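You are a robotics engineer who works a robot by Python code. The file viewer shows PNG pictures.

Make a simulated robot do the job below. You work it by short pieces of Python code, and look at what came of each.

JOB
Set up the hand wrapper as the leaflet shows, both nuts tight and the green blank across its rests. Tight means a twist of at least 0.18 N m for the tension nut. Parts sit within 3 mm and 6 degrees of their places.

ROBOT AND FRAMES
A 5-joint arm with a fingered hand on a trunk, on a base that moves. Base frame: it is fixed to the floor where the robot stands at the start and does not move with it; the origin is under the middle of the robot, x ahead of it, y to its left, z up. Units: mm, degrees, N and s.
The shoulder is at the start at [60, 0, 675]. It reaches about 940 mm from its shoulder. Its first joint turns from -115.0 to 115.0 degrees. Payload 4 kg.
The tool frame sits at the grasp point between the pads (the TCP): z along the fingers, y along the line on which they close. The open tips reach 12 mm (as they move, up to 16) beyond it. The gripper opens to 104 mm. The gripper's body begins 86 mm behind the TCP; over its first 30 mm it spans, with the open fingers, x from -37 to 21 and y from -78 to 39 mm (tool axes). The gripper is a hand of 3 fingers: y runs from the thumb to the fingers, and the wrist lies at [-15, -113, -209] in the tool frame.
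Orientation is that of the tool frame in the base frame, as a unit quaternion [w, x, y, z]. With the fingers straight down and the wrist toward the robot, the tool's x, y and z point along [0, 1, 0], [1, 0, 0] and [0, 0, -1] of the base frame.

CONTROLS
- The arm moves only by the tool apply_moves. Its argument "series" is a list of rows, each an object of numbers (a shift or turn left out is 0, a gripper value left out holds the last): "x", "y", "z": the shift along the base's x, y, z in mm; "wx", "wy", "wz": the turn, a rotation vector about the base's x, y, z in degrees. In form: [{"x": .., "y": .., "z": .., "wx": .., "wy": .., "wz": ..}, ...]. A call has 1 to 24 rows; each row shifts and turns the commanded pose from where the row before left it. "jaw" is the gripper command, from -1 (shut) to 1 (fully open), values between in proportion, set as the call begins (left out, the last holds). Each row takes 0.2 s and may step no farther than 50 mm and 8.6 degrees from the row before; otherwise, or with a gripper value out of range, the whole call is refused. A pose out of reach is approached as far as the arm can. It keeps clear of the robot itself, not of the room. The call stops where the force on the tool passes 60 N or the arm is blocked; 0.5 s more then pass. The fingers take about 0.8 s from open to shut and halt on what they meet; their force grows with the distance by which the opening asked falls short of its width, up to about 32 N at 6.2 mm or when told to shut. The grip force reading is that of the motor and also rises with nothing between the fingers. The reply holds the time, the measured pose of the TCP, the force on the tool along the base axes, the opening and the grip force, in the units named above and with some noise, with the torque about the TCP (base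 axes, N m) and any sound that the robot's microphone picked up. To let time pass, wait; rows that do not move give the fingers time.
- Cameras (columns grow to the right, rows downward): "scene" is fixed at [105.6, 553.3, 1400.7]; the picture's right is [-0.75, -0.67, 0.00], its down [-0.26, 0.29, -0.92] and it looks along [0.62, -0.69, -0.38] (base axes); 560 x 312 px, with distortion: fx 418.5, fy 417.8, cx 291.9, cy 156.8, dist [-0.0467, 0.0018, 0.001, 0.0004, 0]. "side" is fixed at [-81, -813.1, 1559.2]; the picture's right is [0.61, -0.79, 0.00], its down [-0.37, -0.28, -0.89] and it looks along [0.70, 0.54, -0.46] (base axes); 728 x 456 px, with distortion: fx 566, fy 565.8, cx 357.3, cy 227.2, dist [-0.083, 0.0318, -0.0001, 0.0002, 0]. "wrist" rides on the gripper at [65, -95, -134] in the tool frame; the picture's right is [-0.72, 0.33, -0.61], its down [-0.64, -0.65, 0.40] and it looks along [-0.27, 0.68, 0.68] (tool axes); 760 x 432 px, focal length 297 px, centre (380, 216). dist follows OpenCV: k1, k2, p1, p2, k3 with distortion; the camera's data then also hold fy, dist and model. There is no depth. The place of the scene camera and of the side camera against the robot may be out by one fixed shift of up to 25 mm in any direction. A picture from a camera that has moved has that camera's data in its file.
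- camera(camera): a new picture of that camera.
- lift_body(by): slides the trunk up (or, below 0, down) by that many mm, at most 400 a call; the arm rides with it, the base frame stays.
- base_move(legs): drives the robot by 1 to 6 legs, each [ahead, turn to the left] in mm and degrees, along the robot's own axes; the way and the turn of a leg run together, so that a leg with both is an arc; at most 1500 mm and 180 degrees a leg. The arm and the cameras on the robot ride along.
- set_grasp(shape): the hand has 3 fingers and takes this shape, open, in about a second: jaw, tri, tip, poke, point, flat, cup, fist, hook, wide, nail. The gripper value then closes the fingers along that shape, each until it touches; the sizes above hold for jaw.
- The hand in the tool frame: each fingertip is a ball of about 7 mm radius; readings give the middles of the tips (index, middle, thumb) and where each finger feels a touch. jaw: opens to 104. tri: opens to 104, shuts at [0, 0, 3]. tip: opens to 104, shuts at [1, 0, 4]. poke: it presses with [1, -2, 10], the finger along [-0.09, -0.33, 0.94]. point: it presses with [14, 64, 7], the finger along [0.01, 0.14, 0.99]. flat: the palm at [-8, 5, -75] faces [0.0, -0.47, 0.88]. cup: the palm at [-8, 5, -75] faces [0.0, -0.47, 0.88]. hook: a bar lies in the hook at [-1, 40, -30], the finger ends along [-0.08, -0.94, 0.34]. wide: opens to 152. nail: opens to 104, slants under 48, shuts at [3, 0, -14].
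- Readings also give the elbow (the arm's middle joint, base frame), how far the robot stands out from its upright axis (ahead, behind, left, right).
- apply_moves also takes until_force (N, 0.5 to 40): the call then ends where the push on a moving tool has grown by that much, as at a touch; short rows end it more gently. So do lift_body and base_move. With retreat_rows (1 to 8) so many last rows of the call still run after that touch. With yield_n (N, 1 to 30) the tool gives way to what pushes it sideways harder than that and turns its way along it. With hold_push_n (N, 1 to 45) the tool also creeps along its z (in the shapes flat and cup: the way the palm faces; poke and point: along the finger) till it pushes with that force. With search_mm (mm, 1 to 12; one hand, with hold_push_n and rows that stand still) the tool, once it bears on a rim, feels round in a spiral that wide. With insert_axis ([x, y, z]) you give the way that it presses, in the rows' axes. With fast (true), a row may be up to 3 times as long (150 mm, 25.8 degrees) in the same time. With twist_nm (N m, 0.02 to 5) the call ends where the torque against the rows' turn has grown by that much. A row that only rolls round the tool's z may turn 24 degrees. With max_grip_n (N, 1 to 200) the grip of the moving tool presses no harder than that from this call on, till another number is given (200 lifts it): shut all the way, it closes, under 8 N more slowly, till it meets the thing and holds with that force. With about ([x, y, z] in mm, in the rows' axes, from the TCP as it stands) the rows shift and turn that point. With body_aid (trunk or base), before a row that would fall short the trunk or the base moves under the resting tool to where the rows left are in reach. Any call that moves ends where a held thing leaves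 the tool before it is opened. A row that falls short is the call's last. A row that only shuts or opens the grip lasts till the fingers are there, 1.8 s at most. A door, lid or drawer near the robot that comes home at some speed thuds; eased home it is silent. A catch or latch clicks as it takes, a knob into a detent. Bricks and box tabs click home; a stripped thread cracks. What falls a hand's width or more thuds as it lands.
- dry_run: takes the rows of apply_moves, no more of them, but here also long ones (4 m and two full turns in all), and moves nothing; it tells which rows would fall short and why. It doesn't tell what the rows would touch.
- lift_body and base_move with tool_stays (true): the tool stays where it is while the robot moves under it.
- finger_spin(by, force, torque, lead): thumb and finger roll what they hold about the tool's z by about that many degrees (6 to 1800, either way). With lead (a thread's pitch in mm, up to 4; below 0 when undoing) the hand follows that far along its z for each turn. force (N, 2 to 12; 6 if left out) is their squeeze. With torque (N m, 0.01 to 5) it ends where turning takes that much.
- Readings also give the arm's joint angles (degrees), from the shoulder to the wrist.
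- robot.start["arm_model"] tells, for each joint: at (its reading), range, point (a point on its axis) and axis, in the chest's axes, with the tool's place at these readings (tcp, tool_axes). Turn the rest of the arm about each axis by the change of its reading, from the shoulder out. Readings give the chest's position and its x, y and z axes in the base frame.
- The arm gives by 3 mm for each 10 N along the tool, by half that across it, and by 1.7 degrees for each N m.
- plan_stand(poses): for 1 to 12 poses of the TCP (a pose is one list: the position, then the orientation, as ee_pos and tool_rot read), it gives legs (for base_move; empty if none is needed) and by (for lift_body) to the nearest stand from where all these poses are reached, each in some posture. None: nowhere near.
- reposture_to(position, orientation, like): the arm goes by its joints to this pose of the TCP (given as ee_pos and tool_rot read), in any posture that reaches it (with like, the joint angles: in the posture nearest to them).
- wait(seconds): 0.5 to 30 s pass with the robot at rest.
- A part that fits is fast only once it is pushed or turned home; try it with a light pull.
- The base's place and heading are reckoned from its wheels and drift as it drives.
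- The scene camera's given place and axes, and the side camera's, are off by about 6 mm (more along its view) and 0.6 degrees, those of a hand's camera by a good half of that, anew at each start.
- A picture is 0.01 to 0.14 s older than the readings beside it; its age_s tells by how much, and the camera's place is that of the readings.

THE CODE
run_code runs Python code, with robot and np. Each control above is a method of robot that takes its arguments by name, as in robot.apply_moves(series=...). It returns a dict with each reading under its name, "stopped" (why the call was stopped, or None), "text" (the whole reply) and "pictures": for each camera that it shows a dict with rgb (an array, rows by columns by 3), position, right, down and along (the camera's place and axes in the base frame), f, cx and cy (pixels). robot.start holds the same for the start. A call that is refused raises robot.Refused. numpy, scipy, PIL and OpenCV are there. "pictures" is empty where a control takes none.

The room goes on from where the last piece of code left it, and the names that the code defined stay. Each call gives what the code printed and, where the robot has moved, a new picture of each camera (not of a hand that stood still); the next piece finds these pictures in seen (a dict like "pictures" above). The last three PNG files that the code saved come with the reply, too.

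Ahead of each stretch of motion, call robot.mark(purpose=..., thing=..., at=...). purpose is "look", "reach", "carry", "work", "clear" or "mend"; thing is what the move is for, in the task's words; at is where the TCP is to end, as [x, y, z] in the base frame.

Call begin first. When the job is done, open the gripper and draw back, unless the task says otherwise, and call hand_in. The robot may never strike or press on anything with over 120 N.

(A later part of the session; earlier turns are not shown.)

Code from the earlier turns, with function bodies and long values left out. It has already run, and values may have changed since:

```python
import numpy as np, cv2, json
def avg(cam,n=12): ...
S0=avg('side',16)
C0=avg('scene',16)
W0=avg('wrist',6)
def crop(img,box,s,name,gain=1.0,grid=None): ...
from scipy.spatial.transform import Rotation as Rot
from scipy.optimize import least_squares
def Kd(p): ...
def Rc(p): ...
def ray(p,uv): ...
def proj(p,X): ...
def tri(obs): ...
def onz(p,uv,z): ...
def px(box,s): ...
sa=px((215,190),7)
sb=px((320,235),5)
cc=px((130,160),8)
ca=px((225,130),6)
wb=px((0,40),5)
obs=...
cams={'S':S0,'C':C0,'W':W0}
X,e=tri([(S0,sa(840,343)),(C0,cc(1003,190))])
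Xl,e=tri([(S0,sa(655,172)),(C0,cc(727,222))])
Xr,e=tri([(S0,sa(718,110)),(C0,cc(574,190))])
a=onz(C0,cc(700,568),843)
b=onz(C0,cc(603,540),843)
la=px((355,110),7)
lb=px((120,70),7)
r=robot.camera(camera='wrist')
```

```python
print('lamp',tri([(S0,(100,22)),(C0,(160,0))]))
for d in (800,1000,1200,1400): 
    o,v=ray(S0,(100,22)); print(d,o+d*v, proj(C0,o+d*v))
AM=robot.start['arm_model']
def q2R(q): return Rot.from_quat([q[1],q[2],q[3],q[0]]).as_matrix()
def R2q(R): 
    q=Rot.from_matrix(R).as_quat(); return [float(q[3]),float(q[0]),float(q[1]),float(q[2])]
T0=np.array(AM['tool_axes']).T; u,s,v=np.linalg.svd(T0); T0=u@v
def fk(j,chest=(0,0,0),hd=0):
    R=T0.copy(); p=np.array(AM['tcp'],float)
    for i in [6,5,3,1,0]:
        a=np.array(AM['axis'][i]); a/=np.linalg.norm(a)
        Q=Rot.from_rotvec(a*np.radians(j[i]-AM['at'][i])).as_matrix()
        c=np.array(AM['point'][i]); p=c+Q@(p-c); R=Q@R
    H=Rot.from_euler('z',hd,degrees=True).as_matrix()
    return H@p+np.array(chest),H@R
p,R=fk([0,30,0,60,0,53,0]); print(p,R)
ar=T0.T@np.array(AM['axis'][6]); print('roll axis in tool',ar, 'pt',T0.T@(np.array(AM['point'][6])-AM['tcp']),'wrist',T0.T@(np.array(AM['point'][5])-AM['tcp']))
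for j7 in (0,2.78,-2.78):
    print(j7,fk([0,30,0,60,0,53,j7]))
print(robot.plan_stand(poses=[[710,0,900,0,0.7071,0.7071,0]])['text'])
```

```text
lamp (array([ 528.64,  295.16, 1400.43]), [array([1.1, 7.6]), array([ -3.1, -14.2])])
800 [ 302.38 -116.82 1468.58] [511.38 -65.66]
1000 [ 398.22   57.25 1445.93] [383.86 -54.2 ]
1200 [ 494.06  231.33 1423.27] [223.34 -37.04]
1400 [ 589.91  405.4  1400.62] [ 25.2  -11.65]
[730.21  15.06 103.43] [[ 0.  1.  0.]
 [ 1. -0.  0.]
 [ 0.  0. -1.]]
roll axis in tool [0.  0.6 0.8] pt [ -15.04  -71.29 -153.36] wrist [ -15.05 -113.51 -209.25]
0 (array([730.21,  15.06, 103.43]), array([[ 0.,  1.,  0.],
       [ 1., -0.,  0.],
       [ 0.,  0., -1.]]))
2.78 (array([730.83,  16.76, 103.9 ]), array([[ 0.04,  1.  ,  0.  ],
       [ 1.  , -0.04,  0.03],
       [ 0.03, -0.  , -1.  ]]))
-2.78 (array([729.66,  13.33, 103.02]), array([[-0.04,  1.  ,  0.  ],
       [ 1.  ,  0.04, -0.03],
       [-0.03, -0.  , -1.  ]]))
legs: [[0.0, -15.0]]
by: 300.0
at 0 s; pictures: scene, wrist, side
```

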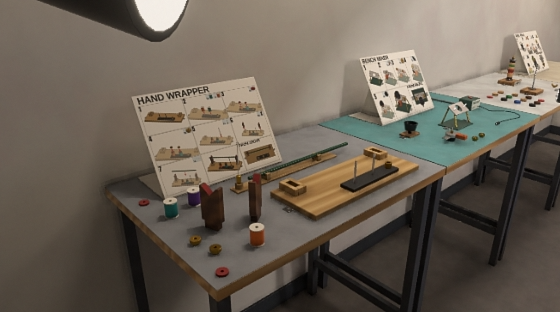

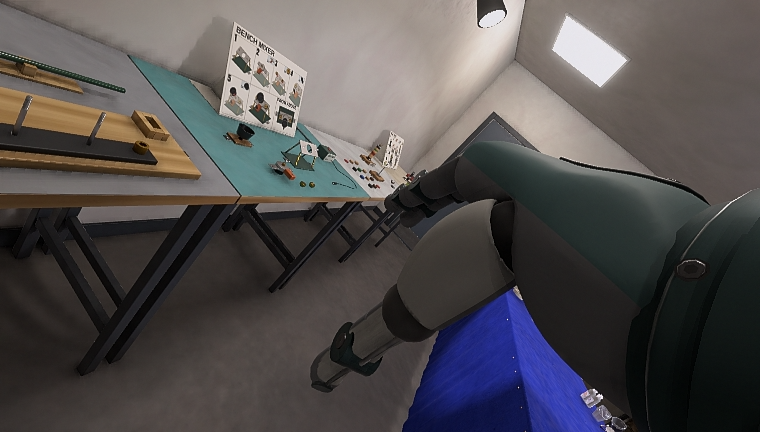

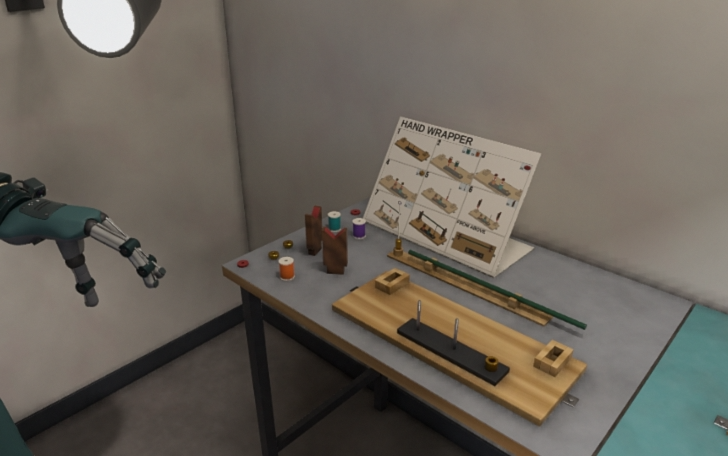

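```python
WR=np.array([-15.05,-113.51,-209.25]); AR=ar/np.linalg.norm(ar)
RD=np.array([[0,1,0],[1,0,0],[0,0,-1.]])
def Rz(a): return Rot.from_euler('z',a,degrees=True).as_matrix()
def Ry(a): return Rot.from_euler('y',a,degrees=True).as_matrix()
st={}
LOG=[]
def upd(r,show=True):
    st['r']=r; st['p']=np.array(r['ee_pos'],float); st['R']=q2R(r['tool_rot'])
    ch=np.array(r['chest position']); ax=np.array(r['chest axes'])
    st['chest']=ch; st['hd']=np.degrees(np.arctan2(ax[0][1],ax[0][0])); st['J1']=(ch+60*ax[0])[:2]
    j=r['joint angles']; st['j']=j; st['pitch']=j[1]+j[3]+j[5]; st['roll']=j[6]
    LOG.append(r['text'])
    if show: print(r['text'])
    return r
def Rloc(pitch,roll): return Ry(pitch-143)@RD@Rot.from_rotvec(AR*np.radians(roll)).as_matrix()
def theta_for(p,pitch=143,roll=0,J1=None):
    J1=st['J1'] if J1 is None else np.array(J1)
    w=Rloc(pitch,roll)@WR; d=np.array(p[:2])-J1
    return np.degrees(np.arctan2(d[1],d[0])-np.arcsin(-w[1]/np.linalg.norm(d)))
def ori(p,pitch=143,roll=0,J1=None): return Rz(theta_for(p,pitch,roll,J1))@Rloc(pitch,roll)
upd(robot.start,False)
print(np.degrees(Rot.from_matrix(ori(st['p'],st['pitch'],st['roll'])@st['R'].T).as_rotvec()))
def avg(cam,n=6):
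    ps=[robot.camera(camera=cam)['pictures'][cam] for i in range(n)]
    q=dict(ps[-1]); f=np.mean([p['rgb'].astype(np.float32) for p in ps],0)
    q['rgb']=np.clip(f+0.5,0,255).astype(np.uint8); q['f32']=f
    for k in('position','right','down','along'): q[k]=np.mean([p[k] for p in ps],0)
    q['sd']=np.std([p['position'] for p in ps],0)
    q['tcp']=st['p'].copy(); q['toolR']=st['R'].copy()
    return q
robot.mark(purpose='reach',thing='orange spool',at=[441,-255,1530])
upd(robot.base_move(legs=[[255,0]]))
upd(robot.lift_body(by=325))
```

```text
[ 0.1  -0.06 -0.07]
t: 2.0
ee_pos: [441.9, -253.7, 1204.7]
tool_rot: [0.238, 0.952, 0.178, 0.067]
ft_force: [-0.3, 0.5, 0.2]
moment: [0.02, 0.04, 0.02]
grip_width: 103.5
finger_force: 0.1
shape: jaw
fingertips: [[6.4, 57.4, 2.8], [-11.1, 58.5, 3.4], [-0.8, -58.6, 2.0]]
joint angles: [66.9, -17.5, 0.0, 48.5, 0.0, 83.5, 2.8]
elbow: [291.4, 63.1, 1010.5]
trunk travel left (down, up): [-188.0, 802.0]
robot x, y, heading: [253.7, -0.4, -0.2]
stands out: [286.0, 286.0, 326.0, 326.0]
chest position: [254.4, 0.5, 676.0]
chest axes: [[1.0, -0.0004, -0.0001], [0.0004, 1.0, -0.0001], [0.0001, 0.0001, 1.0]]
t: 6.4
ee_pos: [441.1, -253.0, 1529.6]
tool_rot: [0.238, 0.952, 0.178, 0.067]
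ft_force: [0.7, 0.6, -0.4]
moment: [0.01, -0.05, 0.04]
grip_width: 103.5
finger_force: 0.0
shape: jaw
fingertips: [[6.4, 57.4, 2.8], [-11.1, 58.5, 3.4], [-0.8, -58.6, 2.0]]
joint angles: [67.0, -17.1, 0.0, 47.6, 0.0, 84.0, 2.8]
elbow: [290.8, 58.3, 1332.6]
trunk travel left (down, up): [-513.0, 477.0]
robot x, y, heading: [253.5, -0.4, -0.2]
stands out: [286.0, 286.0, 326.0, 326.0]
chest position: [255.8, 0.1, 997.7]
chest axes: [[1.0, -0.0005, -0.0001], [0.0005, 1.0, 0.0001], [0.0001, -0.0001, 1.0]]
at 6 s; pictures: scene, wrist, side
```

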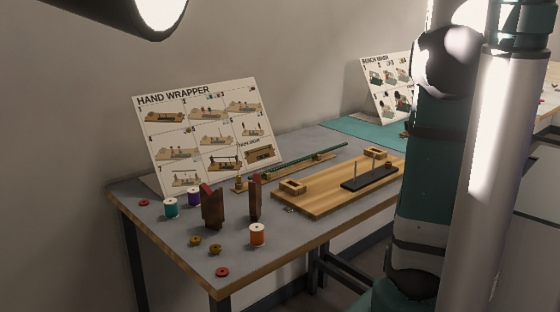

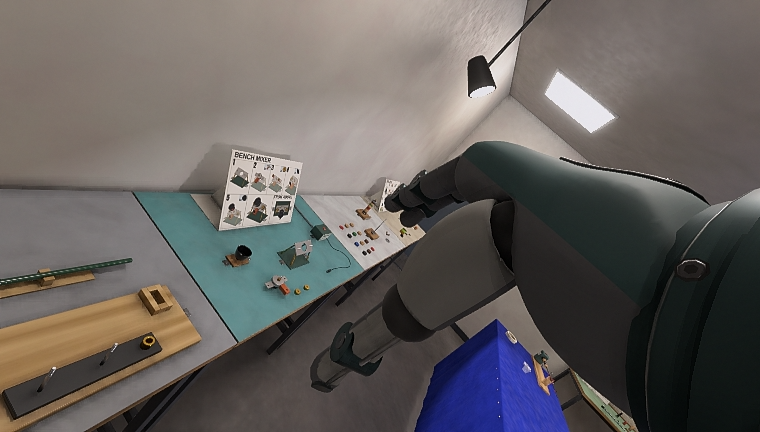

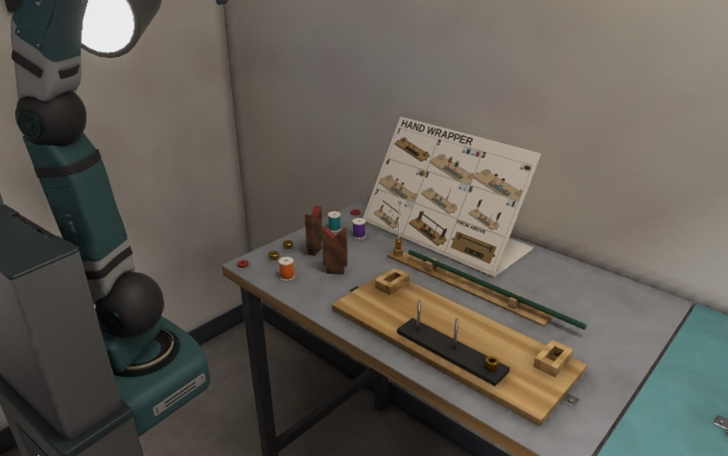

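```python
from scipy.interpolate import PchipInterpolator
PICS={}
PICS['W0']=W0
PICS['W1']=avg('wrist',5); print(PICS['W1']['sd'])
J1fix=np.array([315.0,0.0])
def mkrows(wps,step=40,rstep=7.0,start=None,J1=None,ease=True):
    """wps: list of (x,y,z,pitch,roll); returns rows from start pose"""
    J1=J1fix if J1 is None else J1
    p0,R0,pi0,ro0=start if start is not None else (st['p'],st['R'],st['pitch'],st['roll'])
    W=np.array([[*p0,pi0,ro0]]+[list(w)+[143,0][len(w)-3:] for w in wps],float)
    d=np.linalg.norm(np.diff(W[:,:3],axis=0),axis=1)+1e-3+2*np.linalg.norm(np.diff(W[:,3:],axis=0),axis=1)
    s=np.r_[0,np.cumsum(d)]
    f=PchipInterpolator(s,W,axis=0)
    ss=np.linspace(0,s[-1],400); Q=f(ss)
    Rs=[ori(q[:3],q[3],q[4],J1) for q in Q]
    c=[0]
    for i in range(1,len(Q)):
        c.append(c[-1]+max(np.linalg.norm(Q[i,:3]-Q[i-1,:3])/step,np.degrees(Rot.from_matrix(Rs[i]@Rs[i-1].T).magnitude())/rstep)+1e-9)
    c=np.array(c); n=max(1,int(np.ceil(c[-1]-1e-3)))
    if ease and n>=3:
        n+=1; w=np.ones(n); w[0]=w[-1]=0.5
    else: w=np.ones(n)
    u=np.cumsum(w)/w.sum()*c[-1]
    rows=[]; pp,Rp=np.array(p0,float),R0
    for ui in u:
        q=f(np.interp(ui,c,ss)); R=ori(q[:3],q[3],q[4],J1)
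        dp=q[:3]-pp; dw=np.degrees(Rot.from_matrix(R@Rp.T).as_rotvec())
        rows.append(dict(x=float(dp[0]),y=float(dp[1]),z=float(dp[2]),wx=float(dw[0]),wy=float(dw[1]),wz=float(dw[2])))
        pp,Rp=q[:3],R
    return rows,(pp,Rp,W[-1,3],W[-1,4])
rows,end=mkrows([(620,-300,1080)])
print(len(rows)); print(robot.dry_run(series=rows)['text'])
robot.mark(purpose='reach',thing='orange spool',at=[620,-300,1080])
r=upd(robot.apply_moves(series=rows)); st['cmd']=end
print(st['p']-end[0],np.degrees(Rot.from_matrix(st['R']@end[1].T).as_rotvec()))
PICS['W2']=avg('wrist',6)
```

```text
[0. 0. 0.]
14
would fall short: row 1, 2, 3, 4, 5, 6, 7, 8, 9, 10, 11, 12, 13, 14 (row 1: joint 2 at its end (1 is at the shoulder); short by 11.0 mm and 1.0 degrees; another posture of the arm reaches the last pose; with body_aid the robot looks for a place from which the rows are in reach)
fingertips at the last pose, as now bent (base frame): [[665.0, -339.0, 1077.0], [654.0, -351.0, 1076.0], [581.0, -258.0, 1078.0]]
t: 7.0
ee_pos: [445.4, -255.7, 1523.0]
tool_rot: [0.228, 0.954, 0.182, 0.067]
ft_force: [-1.3, 0.5, 0.1]
moment: [0.03, -0.03, 0.0]
grip_width: 103.5
finger_force: 0.1
shape: jaw
fingertips: [[6.4, 57.4, 2.8], [-11.1, 58.5, 3.4], [-0.8, -58.6, 2.0]]
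joint angles: [66.4, -17.0, 0.0, 48.5, 0.0, 84.0, 2.9]
elbow: [288.8, 58.5, 1335.5]
out of reach, approached as far as the arm can: row 1 (row 1: joint 2 at its end (1 is at the shoulder); short by 11.0 mm and 1.0 degrees)
joints allow a turn about the tool's z of: [0.0, 0.0]
trunk travel left (down, up): [-513.0, 477.0]
robot x, y, heading: [253.5, -0.4, -0.2]
stands out: [286.0, 286.0, 326.0, 326.0]
chest position: [255.8, 0.1, 997.7]
chest axes: [[1.0, -0.0005, -0.0001], [0.0005, 1.0, 0.0002], [0.0001, -0.0002, 1.0]]
[-174.6   44.3  443. ] [-21.77 -17.07 -21.43]
at 7 s; pictures: scene, wrist, side
```

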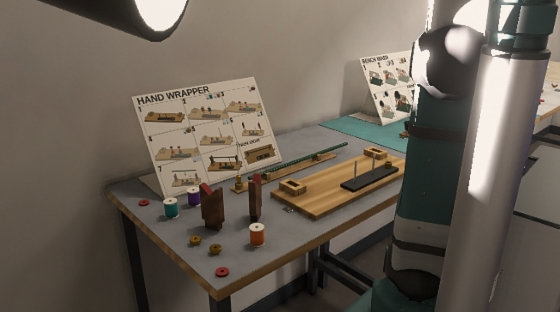

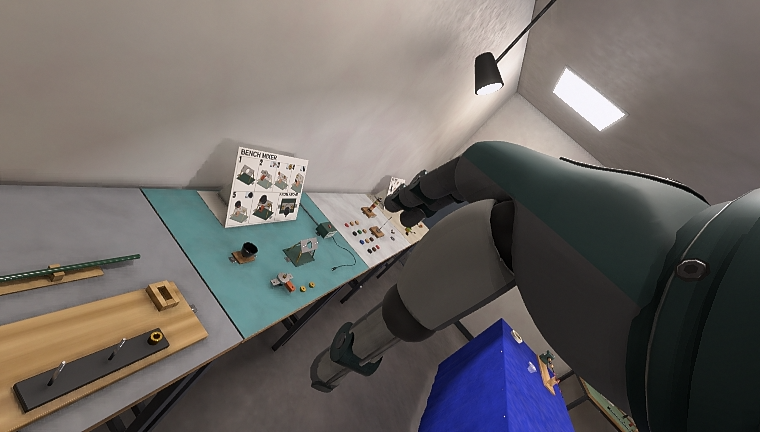

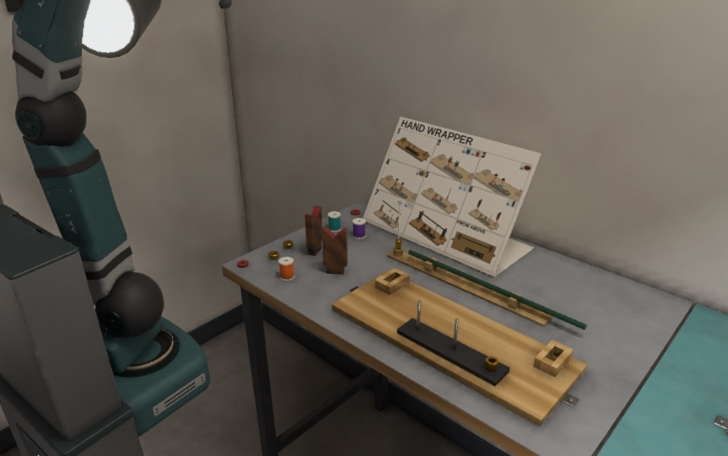

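```python
L1=np.hypot(np.hypot(33.9-60,61.2+0.1),334.8); L2=np.hypot(np.hypot(92.8-33.9,77+61.2),658.3-334.9)
def ik(p,pitch=143,roll=0,J1=None,zs=None):
    J1=J1fix if J1 is None else np.array(J1); zs=st['chest'][2] if zs is None else zs
    w=np.array(p[:3])+ori(p,pitch,roll,J1)@WR
    r=np.linalg.norm(w[:2]-J1); h=w[2]-zs; D=np.hypot(r,h)
    c=(D*D-L1*L1-L2*L2)/(2*L1*L2)
    if abs(c)>1: return None
    e=np.arccos(c); a=np.arctan2(r,h)-np.arctan2(L2*np.sin(e),L1+L2*np.cos(e))
    return np.array([theta_for(p,pitch,roll,J1),np.degrees(a),np.degrees(e),pitch-np.degrees(a+e),roll])
print(ik(st['p'],st['pitch'],st['roll']),st['j'])
def here(): return (st['p'].copy(),st['R'].copy(),st['pitch'],st['roll'])
def check(rows):
    ok=True
    t=robot.dry_run(series=rows[:24])['text']
    if 'would fall short: row' in t or 'would fall short: 1' in t: ok=False
    return ok,t
rows,end=mkrows([(520,-320,1440,122,2),(600,-335,1240,136,0.5),(625,-310,1080,143,0)],step=45)
print(len(rows),check(rows))
for w in [(520,-320,1440,122,2),(600,-335,1240,136,0.5),(625,-310,1080,143,0),(700,0,1050,143,0),(685,123,1000,143,0),(685,123,870,143,0),(1074,77,950,143,0)]: print(w,ik(w[:3],w[3],w[4]))
```

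```text
[-66.34 -10.73  36.03  90.19   2.9 ] [66.4, -17.0, 0.0, 48.5, 0.0, 84.0, 2.9]
13 (True, 'every row is in reach\nfingertips at the last pose, as now bent (base frame): [[670.0, -348.0, 1078.0], [658.0, -361.0, 1077.0], [585.0, -267.0, 1078.0]]')
(520, -320, 1440, 122, 2) [-59.81  -7.96  51.51  78.45   2.  ]
(600, -335, 1240, 136, 0.5) [-51.61  -7.03  81.2   61.83   0.5 ]
(625, -310, 1080, 143, 0) [-46.97  -4.81 102.65  45.16   0.  ]
(700, 0, 1050, 143, 0) [ -2.24 -13.26 114.7   41.56   0.  ]
(685, 123, 1000, 143, 0) [ 16.18  -9.77 120.26  32.5    0.  ]
(685, 123, 870, 143, 0) [ 16.18   5.11 131.34   6.55   0.  ]
(1074, 77, 950, 143, 0) [ 4.66 59.1  33.11 50.79  0.  ]
at 7 s; pictures: scene, wrist, side
```

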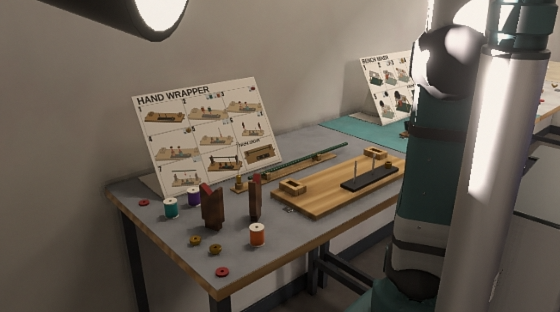

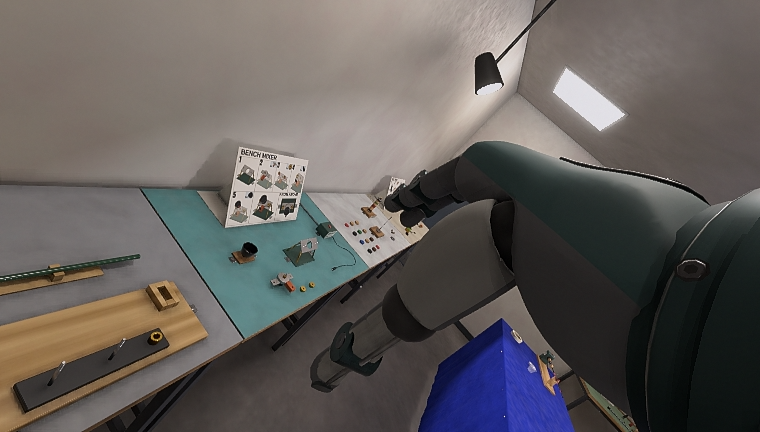

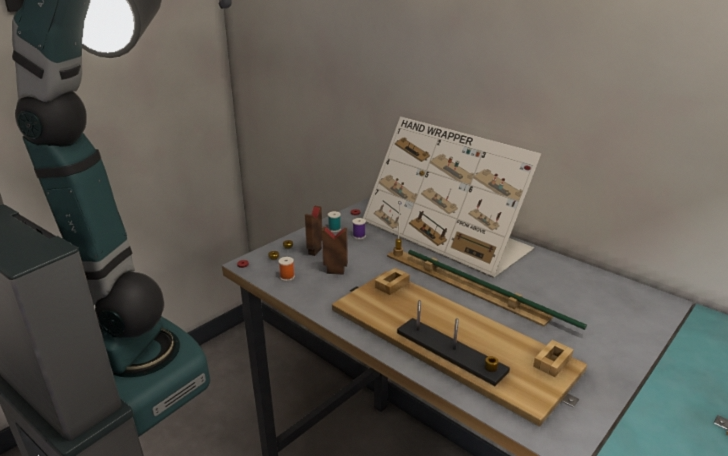

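```python
_ik=ik
def ik(p,pitch=143,roll=0,J1=None,zs=None):
    j=_ik(p,pitch,roll,J1,zs)
    if j is None: return None
    return j+np.array([0,-6.29,12.31,-6.02,0])
print(ik(st['p'],st['pitch'],st['roll']),st['j'])
def err(end): print('pos err',st['p']-end[0],'rot err',np.degrees(Rot.from_matrix(st['R']@end[1].T).as_rotvec()))
robot.mark(purpose='reach',thing='orange spool',at=[625,-310,1080])
r=upd(robot.apply_moves(series=rows)); st['cmd']=end; err(end)
PICS['W3']=avg('wrist',6)
crop(PICS['W3']['f32'],(0,0,760,432),2,'a.png',1.0,50)
```

```text
[-66.34 -17.02  48.34  84.17   2.9 ] [66.4, -17.0, 0.0, 48.5, 0.0, 84.0, 2.9]
t: 10.0
ee_pos: [624.3, -310.8, 1080.4]
tool_rot: [0.004, 0.93, 0.369, -0.002]
ft_force: [-0.3, -0.6, -0.6]
moment: [0.0, 0.0, 0.03]
grip_width: 103.5
finger_force: 0.1
shape: jaw
fingertips: [[6.4, 57.4, 2.8], [-11.1, 58.5, 3.4], [-0.8, -58.6, 2.0]]
joint angles: [47.1, -11.1, 0.0, 115.3, 0.0, 38.5, -0.4]
elbow: [296.2, 22.0, 1336.8]
joints allow a turn about the tool's z of: [0.0, 0.0]
trunk travel left (down, up): [-513.0, 477.0]
robot x, y, heading: [253.5, -0.4, -0.2]
stands out: [425.0, 286.0, 326.0, 380.0]
chest position: [255.7, 0.3, 997.8]
chest axes: [[1.0, -0.0005, 0.0], [0.0005, 1.0, -0.0001], [0.0, 0.0001, 1.0]]
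pos err [-0.7 -0.8  0.4] rot err [-0.51  0.05  0.25]
at 10 s; pictures: scene, wrist, side, a.png
```

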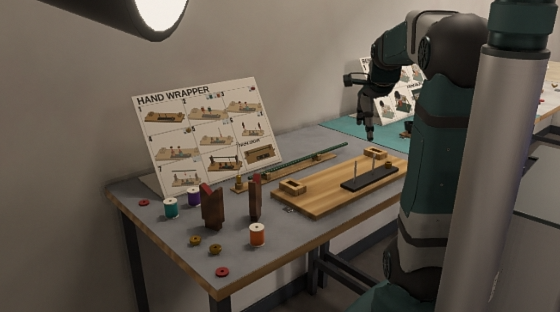

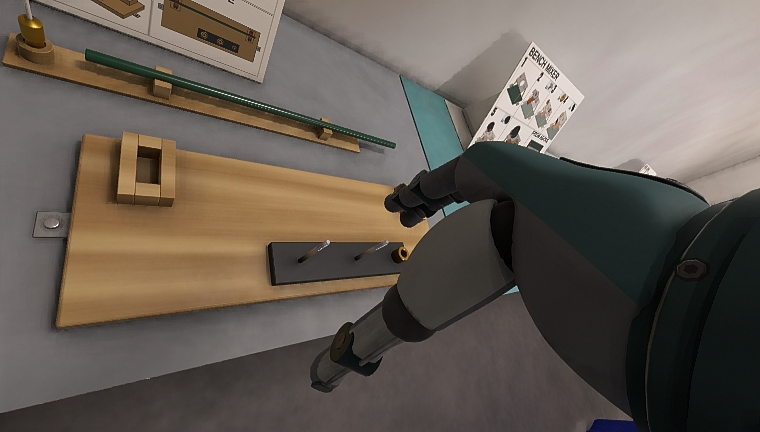

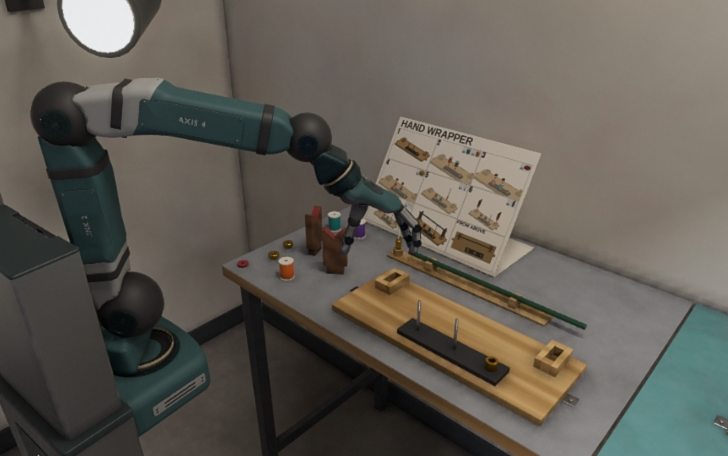

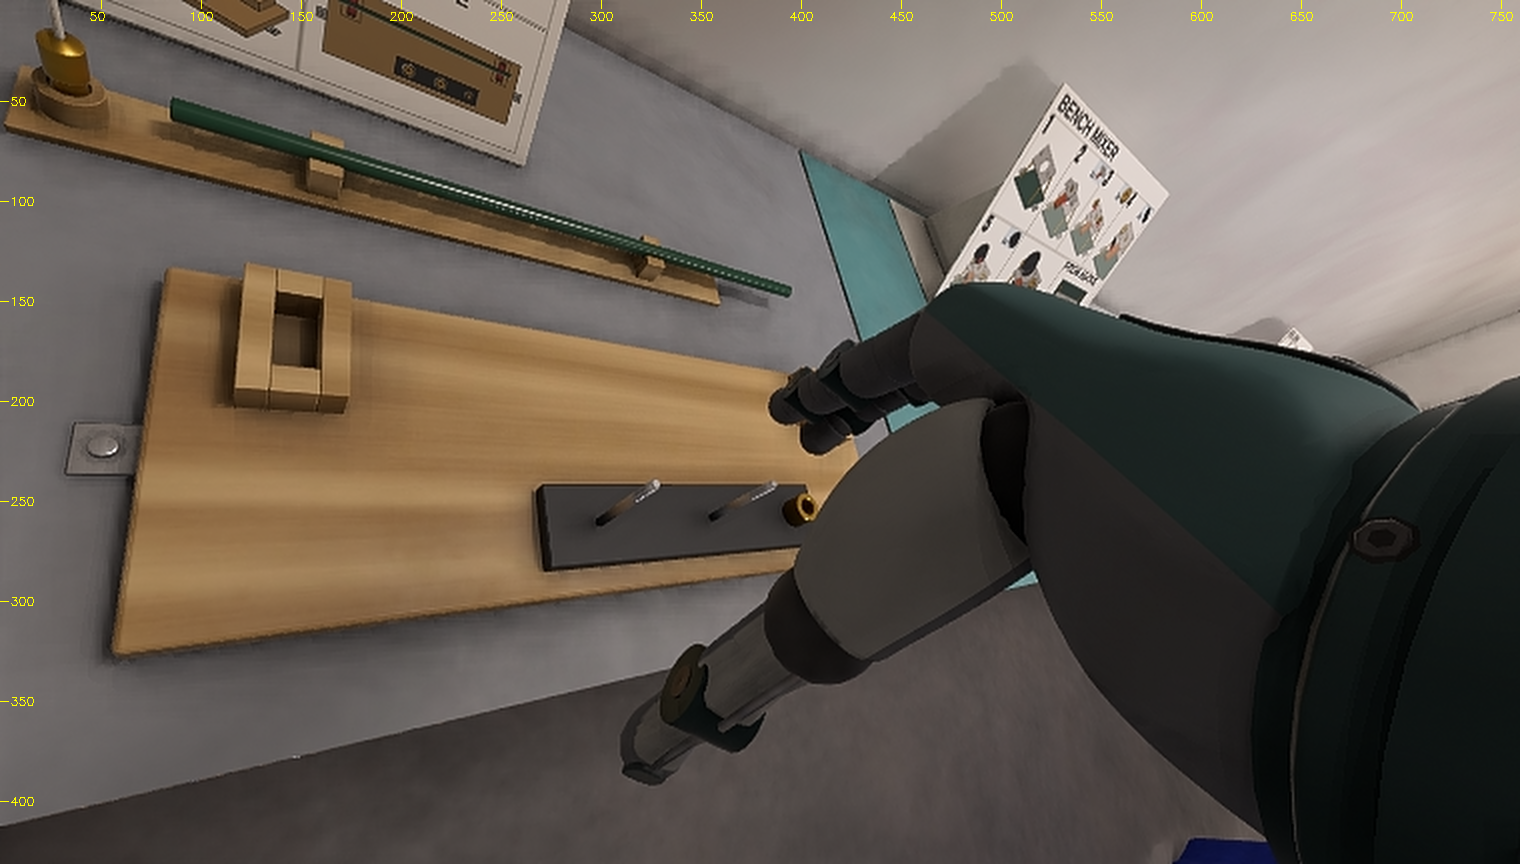

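```python
crop(PICS['W3']['f32'],(255,215,425,300),8,'a.png',1.3,10)
crop(PICS['W3']['f32'],(0,0,280,215),5,'b.png',1.3,10)
crop(PICS['W1']['f32'],(0,245,250,425),6,'c.png',1.3,10)
```

```text
at 10 s; pictures: a.png, b.png, c.png
```

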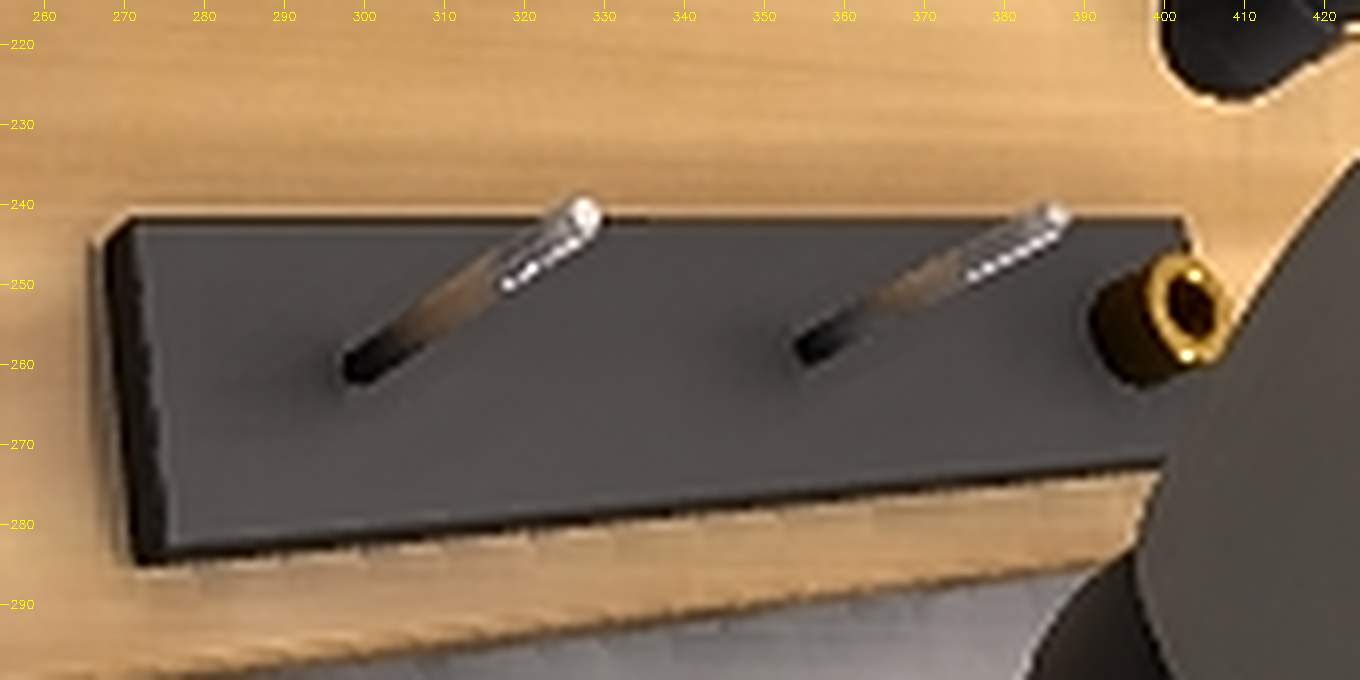

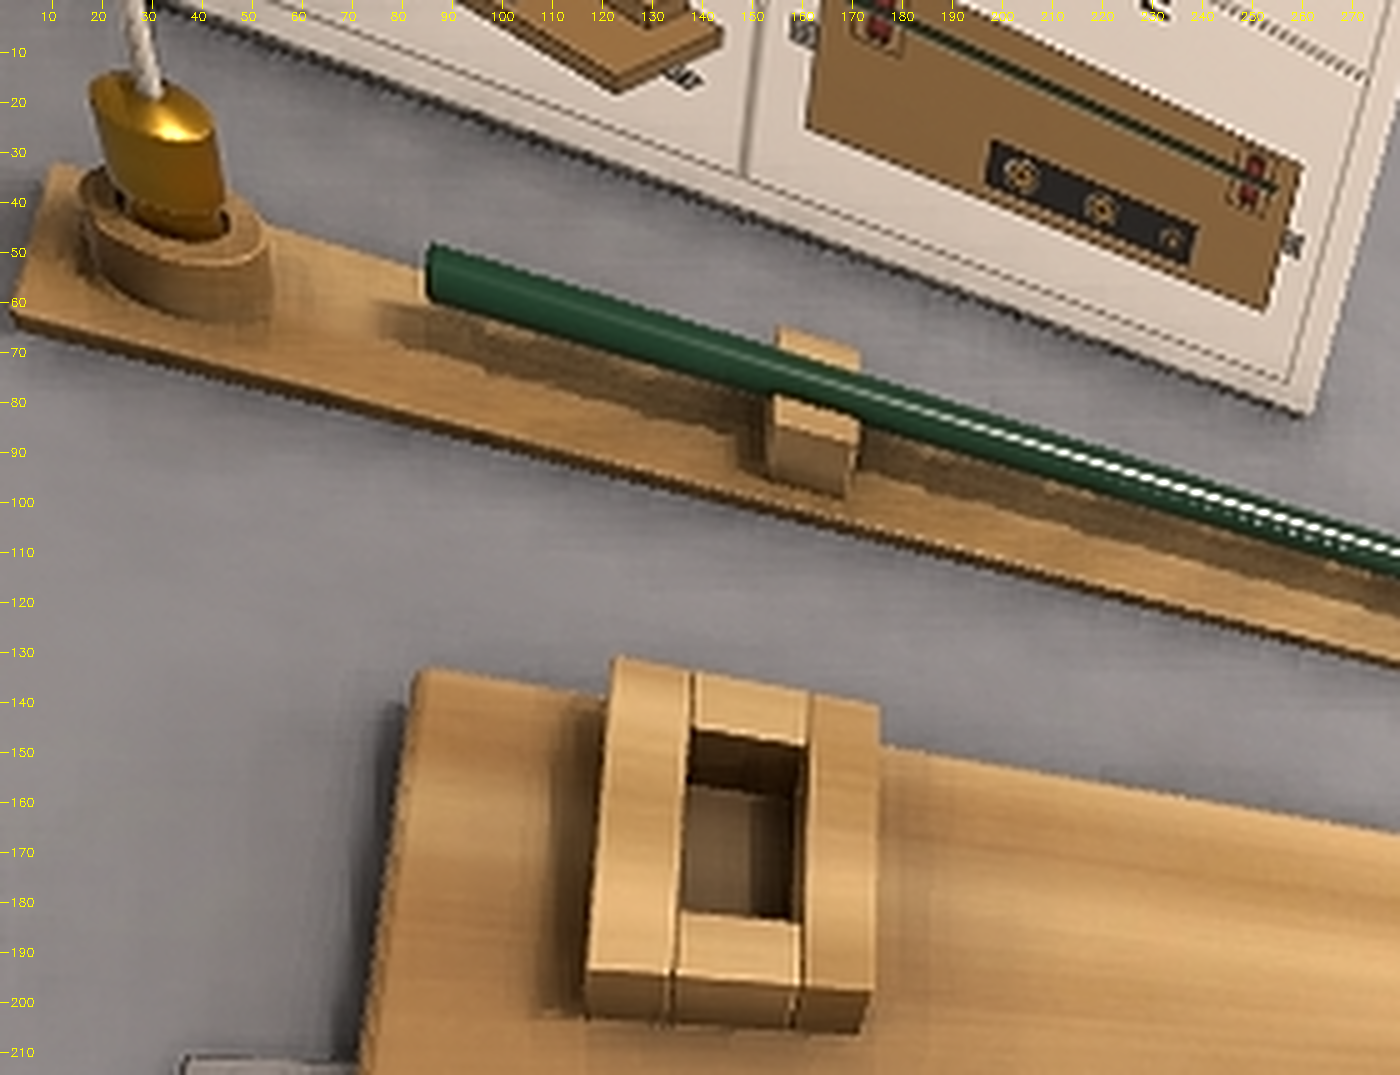

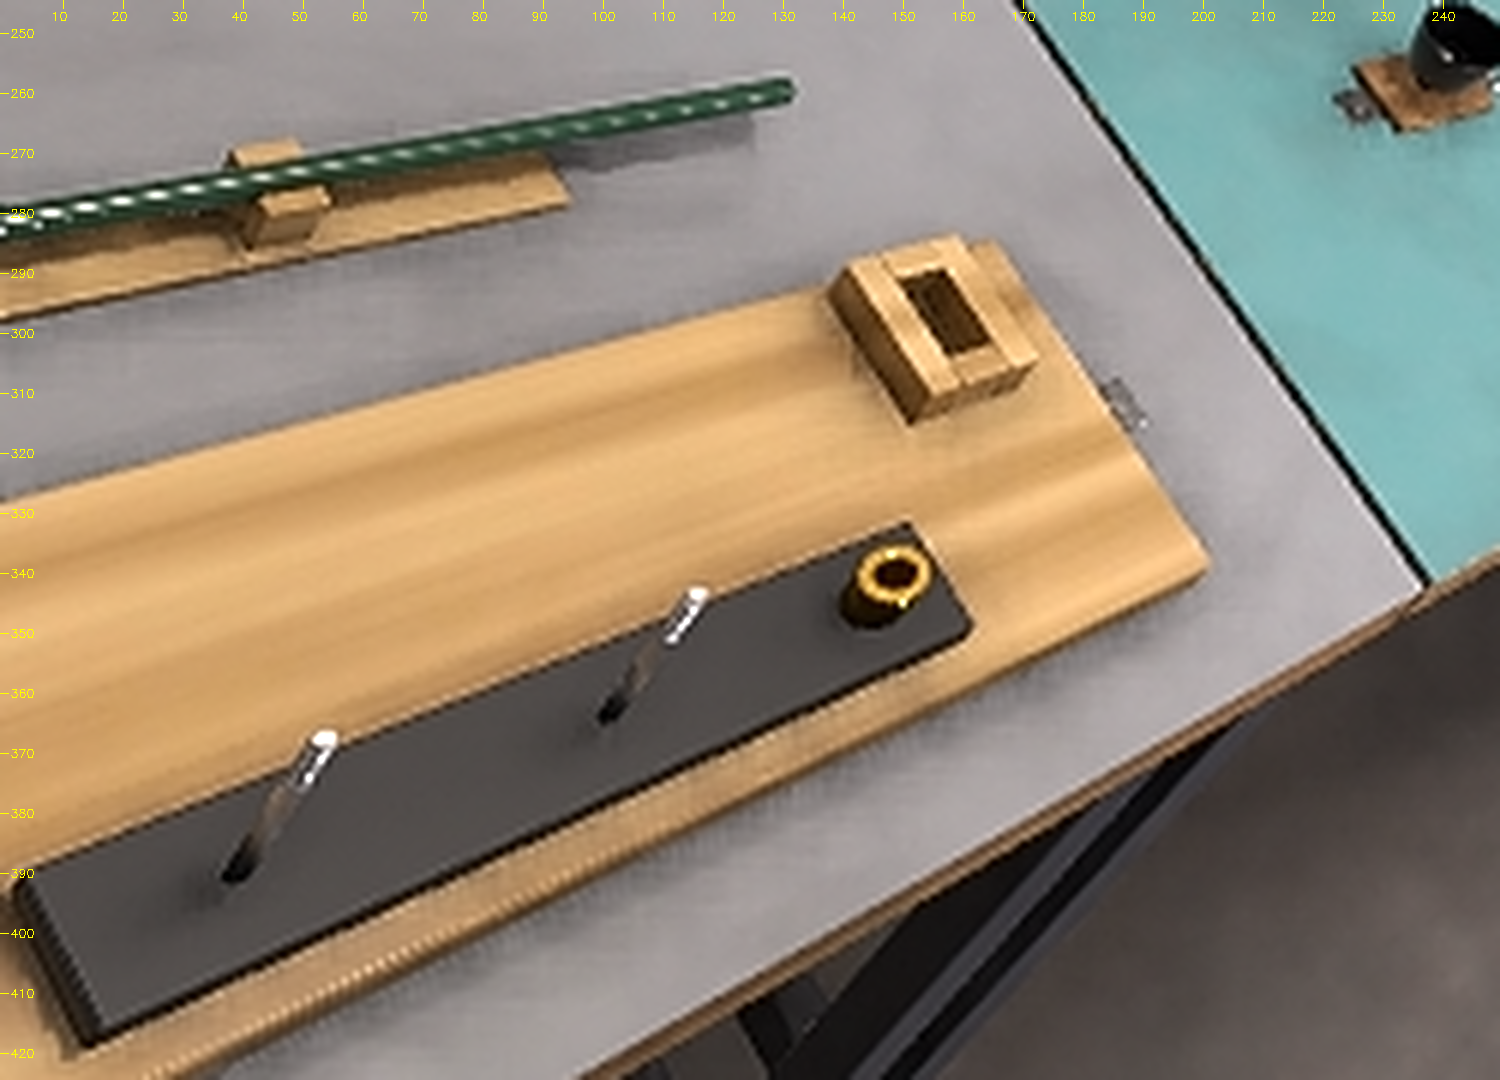

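```python
PICS['S']=S0; PICS['C']=C0
OB={k:{('W0' if c=='W' else c):uv for c,uv in o.items()} for k,o in obs.items()}
def add(pic,f,d):
    for k,v in d.items(): OB.setdefault(k,{})[pic]=tuple(f(*v)) if f else tuple(v)
add('W3',px((255,215),8),dict(pin1=(586,214),pin1b=(360,367),pin2=(1057,215),pin2b=(812,350),sock=(1190,307),plBL=(132,225),plFL=(168,546),plBR=(1180,222)))
add('W3',px((0,0),5),dict(mortL=(745,825),mLBL=(617,657),mLBR=(880,707),mLFR=(874,990),mLFL=(587,964),bBL=(422,672),blankL=(428,273),guidetop=(150,97),trFL=(12,314),lfBR=(1310,414)))
add('W3',px((0,0),2),dict(bFL=(117,652),blankR=(791,292),trFR=(719,303)))
add('W1',px((0,245),6),dict(pin1=(324,739),pin1b=(236,873),pin2=(698,595),pin2b=(610,714),sock=(895,573),plBR=(908,523),plFR=(972,622),plBL=(27,879),plFL=(104,1033),mortR=(948,311),bFR=(1209,565),blankR=(791,90),bBR=(993,240),trFR=(571,203)))
add('S',sb,dict(plBR=(949,665),bBR=(1335,651),trFL=(335,100),trFR=(1124,448),mLFL=(276,226),mLFR=(349,263),mLBR=(449,200),mLBL=(377,165)))
add('C',ca,dict(bBL=(272,373),trFR=(670,154),mLFL=(421,360),mLBL=(325,313),mLFR=(489,334)))
add('C',cc,dict(trFL=(864,263)))
add('S',la,dict(lfBR=(978,1172),lfTL=(318,46),lfTR=(1304,303),lfBL=(55,770))); add('C',lb,dict(lfBR=(1137,641),lfTL=(80,187),lfTR=(936,46),lfBL=(312,915)))
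add('W0',wb,dict(trFR=(418,264)))
def corr(p,d):
    q=dict(p); R=Rc(p); q['position']=np.array(p['position'])+R@d[:3]; R2=R@Rot.from_rotvec(np.radians(d[3:6])).as_matrix()
    q['right'],q['down'],q['along']=R2.T; return q
def wcorr(p,d):
    q=dict(p); q['position']=np.array(p['position'])+d[:3]; R2=Rot.from_rotvec(np.radians(d[3:6])).as_matrix()@Rc(p)
    q['right'],q['down'],q['along']=R2.T; return q
CAL={}; PT={}
LOOSE={'W0':(2.0,0.2)}
EXTRA=[]
def fproj(p,X):
    Xc=(X-p['position'])@np.array([p['right'],p['down'],p['along']]).T
    x,y=Xc[...,0]/Xc[...,2],Xc[...,1]/Xc[...,2]
    if 'dist' in p:
        k1,k2,p1,p2,k3=p['dist']; r2=x*x+y*y; g=1+k1*r2+k2*r2*r2
        x,y=x*g+2*p1*x*y+p2*(r2+2*x*x),y*g+p1*(r2+2*y*y)+2*p2*x*y
    return np.stack([p['f']*x+p['cx'],p.get('fy',p['f'])*y+p['cy']],-1)
def BA(verbose=True,show=None):
    names=[k for k,o in OB.items() if len(o)>=2]
    pics=sorted({c for k in names for c in OB[k]}); wp=[c for c in pics if c not in('S','C')]
    X0=np.array([PT[k] if k in PT else tri([(PICS[c],uv) for c,uv in OB[k].items()])[0] for k in names])
    idx={c:[i for i,k in enumerate(names) if c in OB[k]] for c in pics}
    uv={c:np.array([OB[names[i]][c] for i in idx[c]]) for c in pics}
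    n0=3+6+6+6+2
    def unpack(x):
        sh=np.r_[x[:3],0,0,0]; cams={}
        cams['S']=wcorr(corr(PICS['S'],x[3:9]),sh); cams['C']=wcorr(corr(PICS['C'],x[9:15]),sh)
        for i,c in enumerate(wp):
            q=wcorr(corr(PICS[c],x[15:21]),x[n0+6*i:n0+6*i+6]); q['cx']=q['cx']+x[21]; q['cy']=q['cy']+x[22]; cams[c]=q
        return cams,x[n0+6*len(wp):].reshape(-1,3)
    def res(x):
        cams,X=unpack(x); r=[x[:3]/15]
        for o in(3,9): r+= [x[o:o+3]/[4,4,8],x[o+3:o+6]/0.45]
        r+=[x[15:18]/[2.5,2.5,4],x[18:21]/0.3,(x[21:23]+0.5)/0.3]
        for i,c in enumerate(wp):
            a,b=LOOSE.get(c,(0.4,0.08)); r+=[x[n0+6*i:n0+6*i+3]/a,x[n0+6*i+3:n0+6*i+6]/b]
        for c in pics: r.append(((fproj(cams[c],X[idx[c]])-uv[c])/0.4).ravel())
        D=dict(zip(names,X))
        for f in EXTRA: r.append(np.atleast_1d(f(D,cams,x)))
        return np.concatenate(r)
    x0=np.r_[np.zeros(n0+6*len(wp)),X0.ravel()]
    s=least_squares(res,x0,loss='soft_l1',f_scale=2.0,x_scale='jac')
    cams,X=unpack(s.x); cov=np.linalg.pinv(s.jac.T@s.jac); sd=np.sqrt(np.diag(cov))
    CAL.update(cams); CAL['x']=s.x[:n0]; PT.update(dict(zip(names,X)))
    if verbose:
        print('shift',s.x[:3],'S',s.x[3:9],'C',s.x[9:15]); print('wrist',s.x[15:23],'sd',sd[15:21],'cost',s.cost)
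        for i,c in enumerate(wp):
            if show is None or c in show: print(c,s.x[n0+6*i:n0+6*i+6])
        for i,k in enumerate(names):
            e={c:np.round(fproj(cams[c],X[i])-OB[k][c],1).tolist() for c in OB[k]}
            bad={c:v for c,v in e.items() if np.abs(v).max()>0.9}
            if show is None or k in show or bad: print(k,X[i],'sd',sd[n0+6*len(wp)+3*i:][:3],bad)
def cal(p):
    x=CAL['x']; q=corr(p,x[15:21]); q['cx']=p['cx']+x[21]; q['cy']=p['cy']+x[22]; return q
def level(ks,s=0.3): return lambda D,c,x:(lambda z:(z-z.mean())/s)(np.array([D[k][2] for k in ks if k in D]))
def vert(a,b,s=0.2): return lambda D,c,x:(D[a][:2]-D[b][:2])/s
EXTRA+= [level(['pin1','pin2']),level(['pin1b','pin2b','plFL','plFR','plBL','plBR'],0.5),level(['bFL','bFR','bBL','bBR'],0.5),level(['mortL','mortR','mLBL','mLBR','mLFL','mLFR'],0.5),level(['orange','teal','purple']),level(['w1','w2']),level(['n1','n2']),level(['blankL','blankR'],0.5),vert('pin1','pin1b'),vert('pin2','pin2b')]
BA()
p=PICS['W3']; print((p['position']-p['tcp'])@p['toolR'])
```

```text
shift [-0.14  0.32 12.95] S [-0.3   0.9   5.05 -0.02 -0.22  0.46] C [ 0.67 -2.19 -2.58  0.    0.35 -0.31]
wrist [ 0.44  0.84 -2.55 -0.26 -0.02 -0.13 -0.57 -0.59] sd [2.03 2.42 3.03 0.16 0.15 0.13] cost 38.44272499413276
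W0 [-1.63  1.57  0.13  0.06  0.    0.07]
W1 [ 0.09  0.01 -0.02  0.05 -0.04 -0.01]
W3 [-0.03 -0.07  0.01 -0.06  0.03  0.03]
orange [700.61  -2.05 907.68] sd [2.68 2.86 3.28] {}
teal [950.51  60.53 907.7 ] sd [3.48 3.14 3.29] {}
purple [958.99 -16.2  907.72] sd [3.46 3.15 3.29] {}
w1 [675.86 121.72 868.92] sd [2.77 2.86 3.41] {}
w2 [1061.3    75.24  868.96] sd [4.05 3.34 3.43] {}
n1 [743.83  83.72 876.36] sd [2.88 2.9  3.36] {}
n2 [804.39  93.21 876.38] sd [3.05 2.97 3.36] {}
tcorner [643.56 161.55 860.8 ] sd [2.78 2.87 3.46] {}
pin1 [ 681.5  -368.52  959.32] sd [2.48 3.2  2.98] {}
pin2 [ 672.84 -452.44  959.31] sd [2.56 3.4  2.98] {}
pin1b [ 681.56 -368.47  891.82] sd [2.48 3.2  3.15] {}
pin2b [ 672.83 -452.49  891.72] sd [2.57 3.4  3.14] {}
sock [ 665.04 -529.35  909.63] sd [2.7  3.62 3.13] {}
bFL [ 662.72 -169.34  876.94] sd [2.37 2.84 3.22] {}
bFR [ 614.36 -644.41  876.74] sd [2.86 3.95 3.24] {}
mortL [ 795.28 -231.4   901.55] sd [2.7  3.01 3.23] {}
mortR [ 757.69 -609.47  901.66] sd [3.03 3.93 3.24] {'S': [-0.1, 1.1]}
blankL [ 927.61 -190.02  890.  ] sd [3.23 3.12 3.36] {}
blankR [ 884.17 -627.63  890.07] sd [3.36 4.11 3.36] {}
guidetop [ 933.72 -155.24  909.53] sd [3.31 3.09 3.36] {}
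guidering [ 932.88 -155.12 1006.66] sd [3.28 3.2  3.28] {}
plFL [ 660.24 -334.66  890.59] sd [2.46 3.12 3.15] {}
plFR [ 638.63 -550.7   890.62] sd [2.73 3.68 3.16] {}
plBL [ 707.4  -339.12  890.76] sd [2.53 3.16 3.15] {}
plBR [ 686.25 -555.87  890.64] sd [2.79 3.72 3.16] {}
mLBL [ 830.84 -214.32  901.26] sd [2.8  3.02 3.23] {}
mLBR [ 826.23 -256.14  901.28] sd [2.81 3.09 3.23] {}
mLFR [ 759.72 -248.93  901.22] sd [2.6  3.01 3.22] {}
mLFL [ 764.51 -207.04  901.3 ] sd [2.59 2.95 3.22] {}
bBL [ 839.27 -186.93  876.89] sd [2.85 3.01 3.26] {}
trFL [ 915.01 -134.05  867.77] sd [3.22 3.08 3.44] {}
lfBR [ 982.22 -389.67  864.78] sd [3.55 3.6  3.48] {}
trFR [ 875.21 -550.9   866.6 ] sd [3.25 3.87 3.41] {}
bBR [ 791.23 -662.78  876.93] sd [3.3  4.13 3.27] {}
lfTL [1178.88    9.07 1128.31] sd [4.36 3.52 3.33] {}
lfTR [1127.96 -406.96 1128.12] sd [4.2  3.84 3.36] {}
lfBL [1033.84   29.48  865.66] sd [3.93 3.28 3.62] {}
[  65.51  -94.51 -133.7 ]
at 10 s; pictures: none, as the robot has not moved
```

```python
def jawv(w): return float(np.clip(2*w/104-1,-1,1))
def go(wps,step=40,rstep=7.0,from_cmd=True,ease=True,quiet=False,**kw):
    start=st['cmd'] if (from_cmd and st.get('cmd') is not None) else here()
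    rows,end=mkrows(wps,step,rstep,start,ease=ease)
    assert len(rows)<=24,len(rows)
    ok,t=check(rows)
    if not ok:
        print('NOT MOVED:',t); return None
    r=robot.apply_moves(series=rows,**kw); upd(r,False); brief(r); 
    st['cmd']=end if r['stopped'] is None and 'out of reach' not in r['text'] else None
    err(end); return r
def brief(r):
    skip=('shape','elbow','trunk travel','robot x','stands out','chest','joints allow')
    print(' | '.join(l for l in r['text'].split('\n') if not l.startswith(skip)))
robot.mark(purpose='reach',thing='orange spool',at=[700,-2,960])
go([(675,-150,1020),(700,-2,960)],jaw=jawv(62))
PICS['W4']=avg('wrist',6); p=PICS['W4']; print((p['position']-p['tcp'])@p['toolR'])
crop(PICS['W4']['f32'],(0,0,760,432),2,'a.png',1.0,50)
```

```text
t: 12.4 | ee_pos: [701.4, -3.0, 960.5] | tool_rot: [0.005, 0.721, 0.692, 0.001] | ft_force: [-1.1, 0.2, 0.7] | moment: [-0.05, 0.01, 0.02] | grip_width: 61.9 | finger_force: 0.0 | fingertips: [[5.8, 38.0, 4.1], [-11.3, 37.6, 3.7], [0.2, -38.6, 2.5]] | joint angles: [2.8, -13.6, 0.0, 137.9, 0.0, 18.3, -0.5]
pos err [ 1.4 -1.   0.5] rot err [-0.34 -0.48  0.19]
[  63.68  -95.09 -132.67]
at 12 s; pictures: scene, wrist, side, a.png
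```

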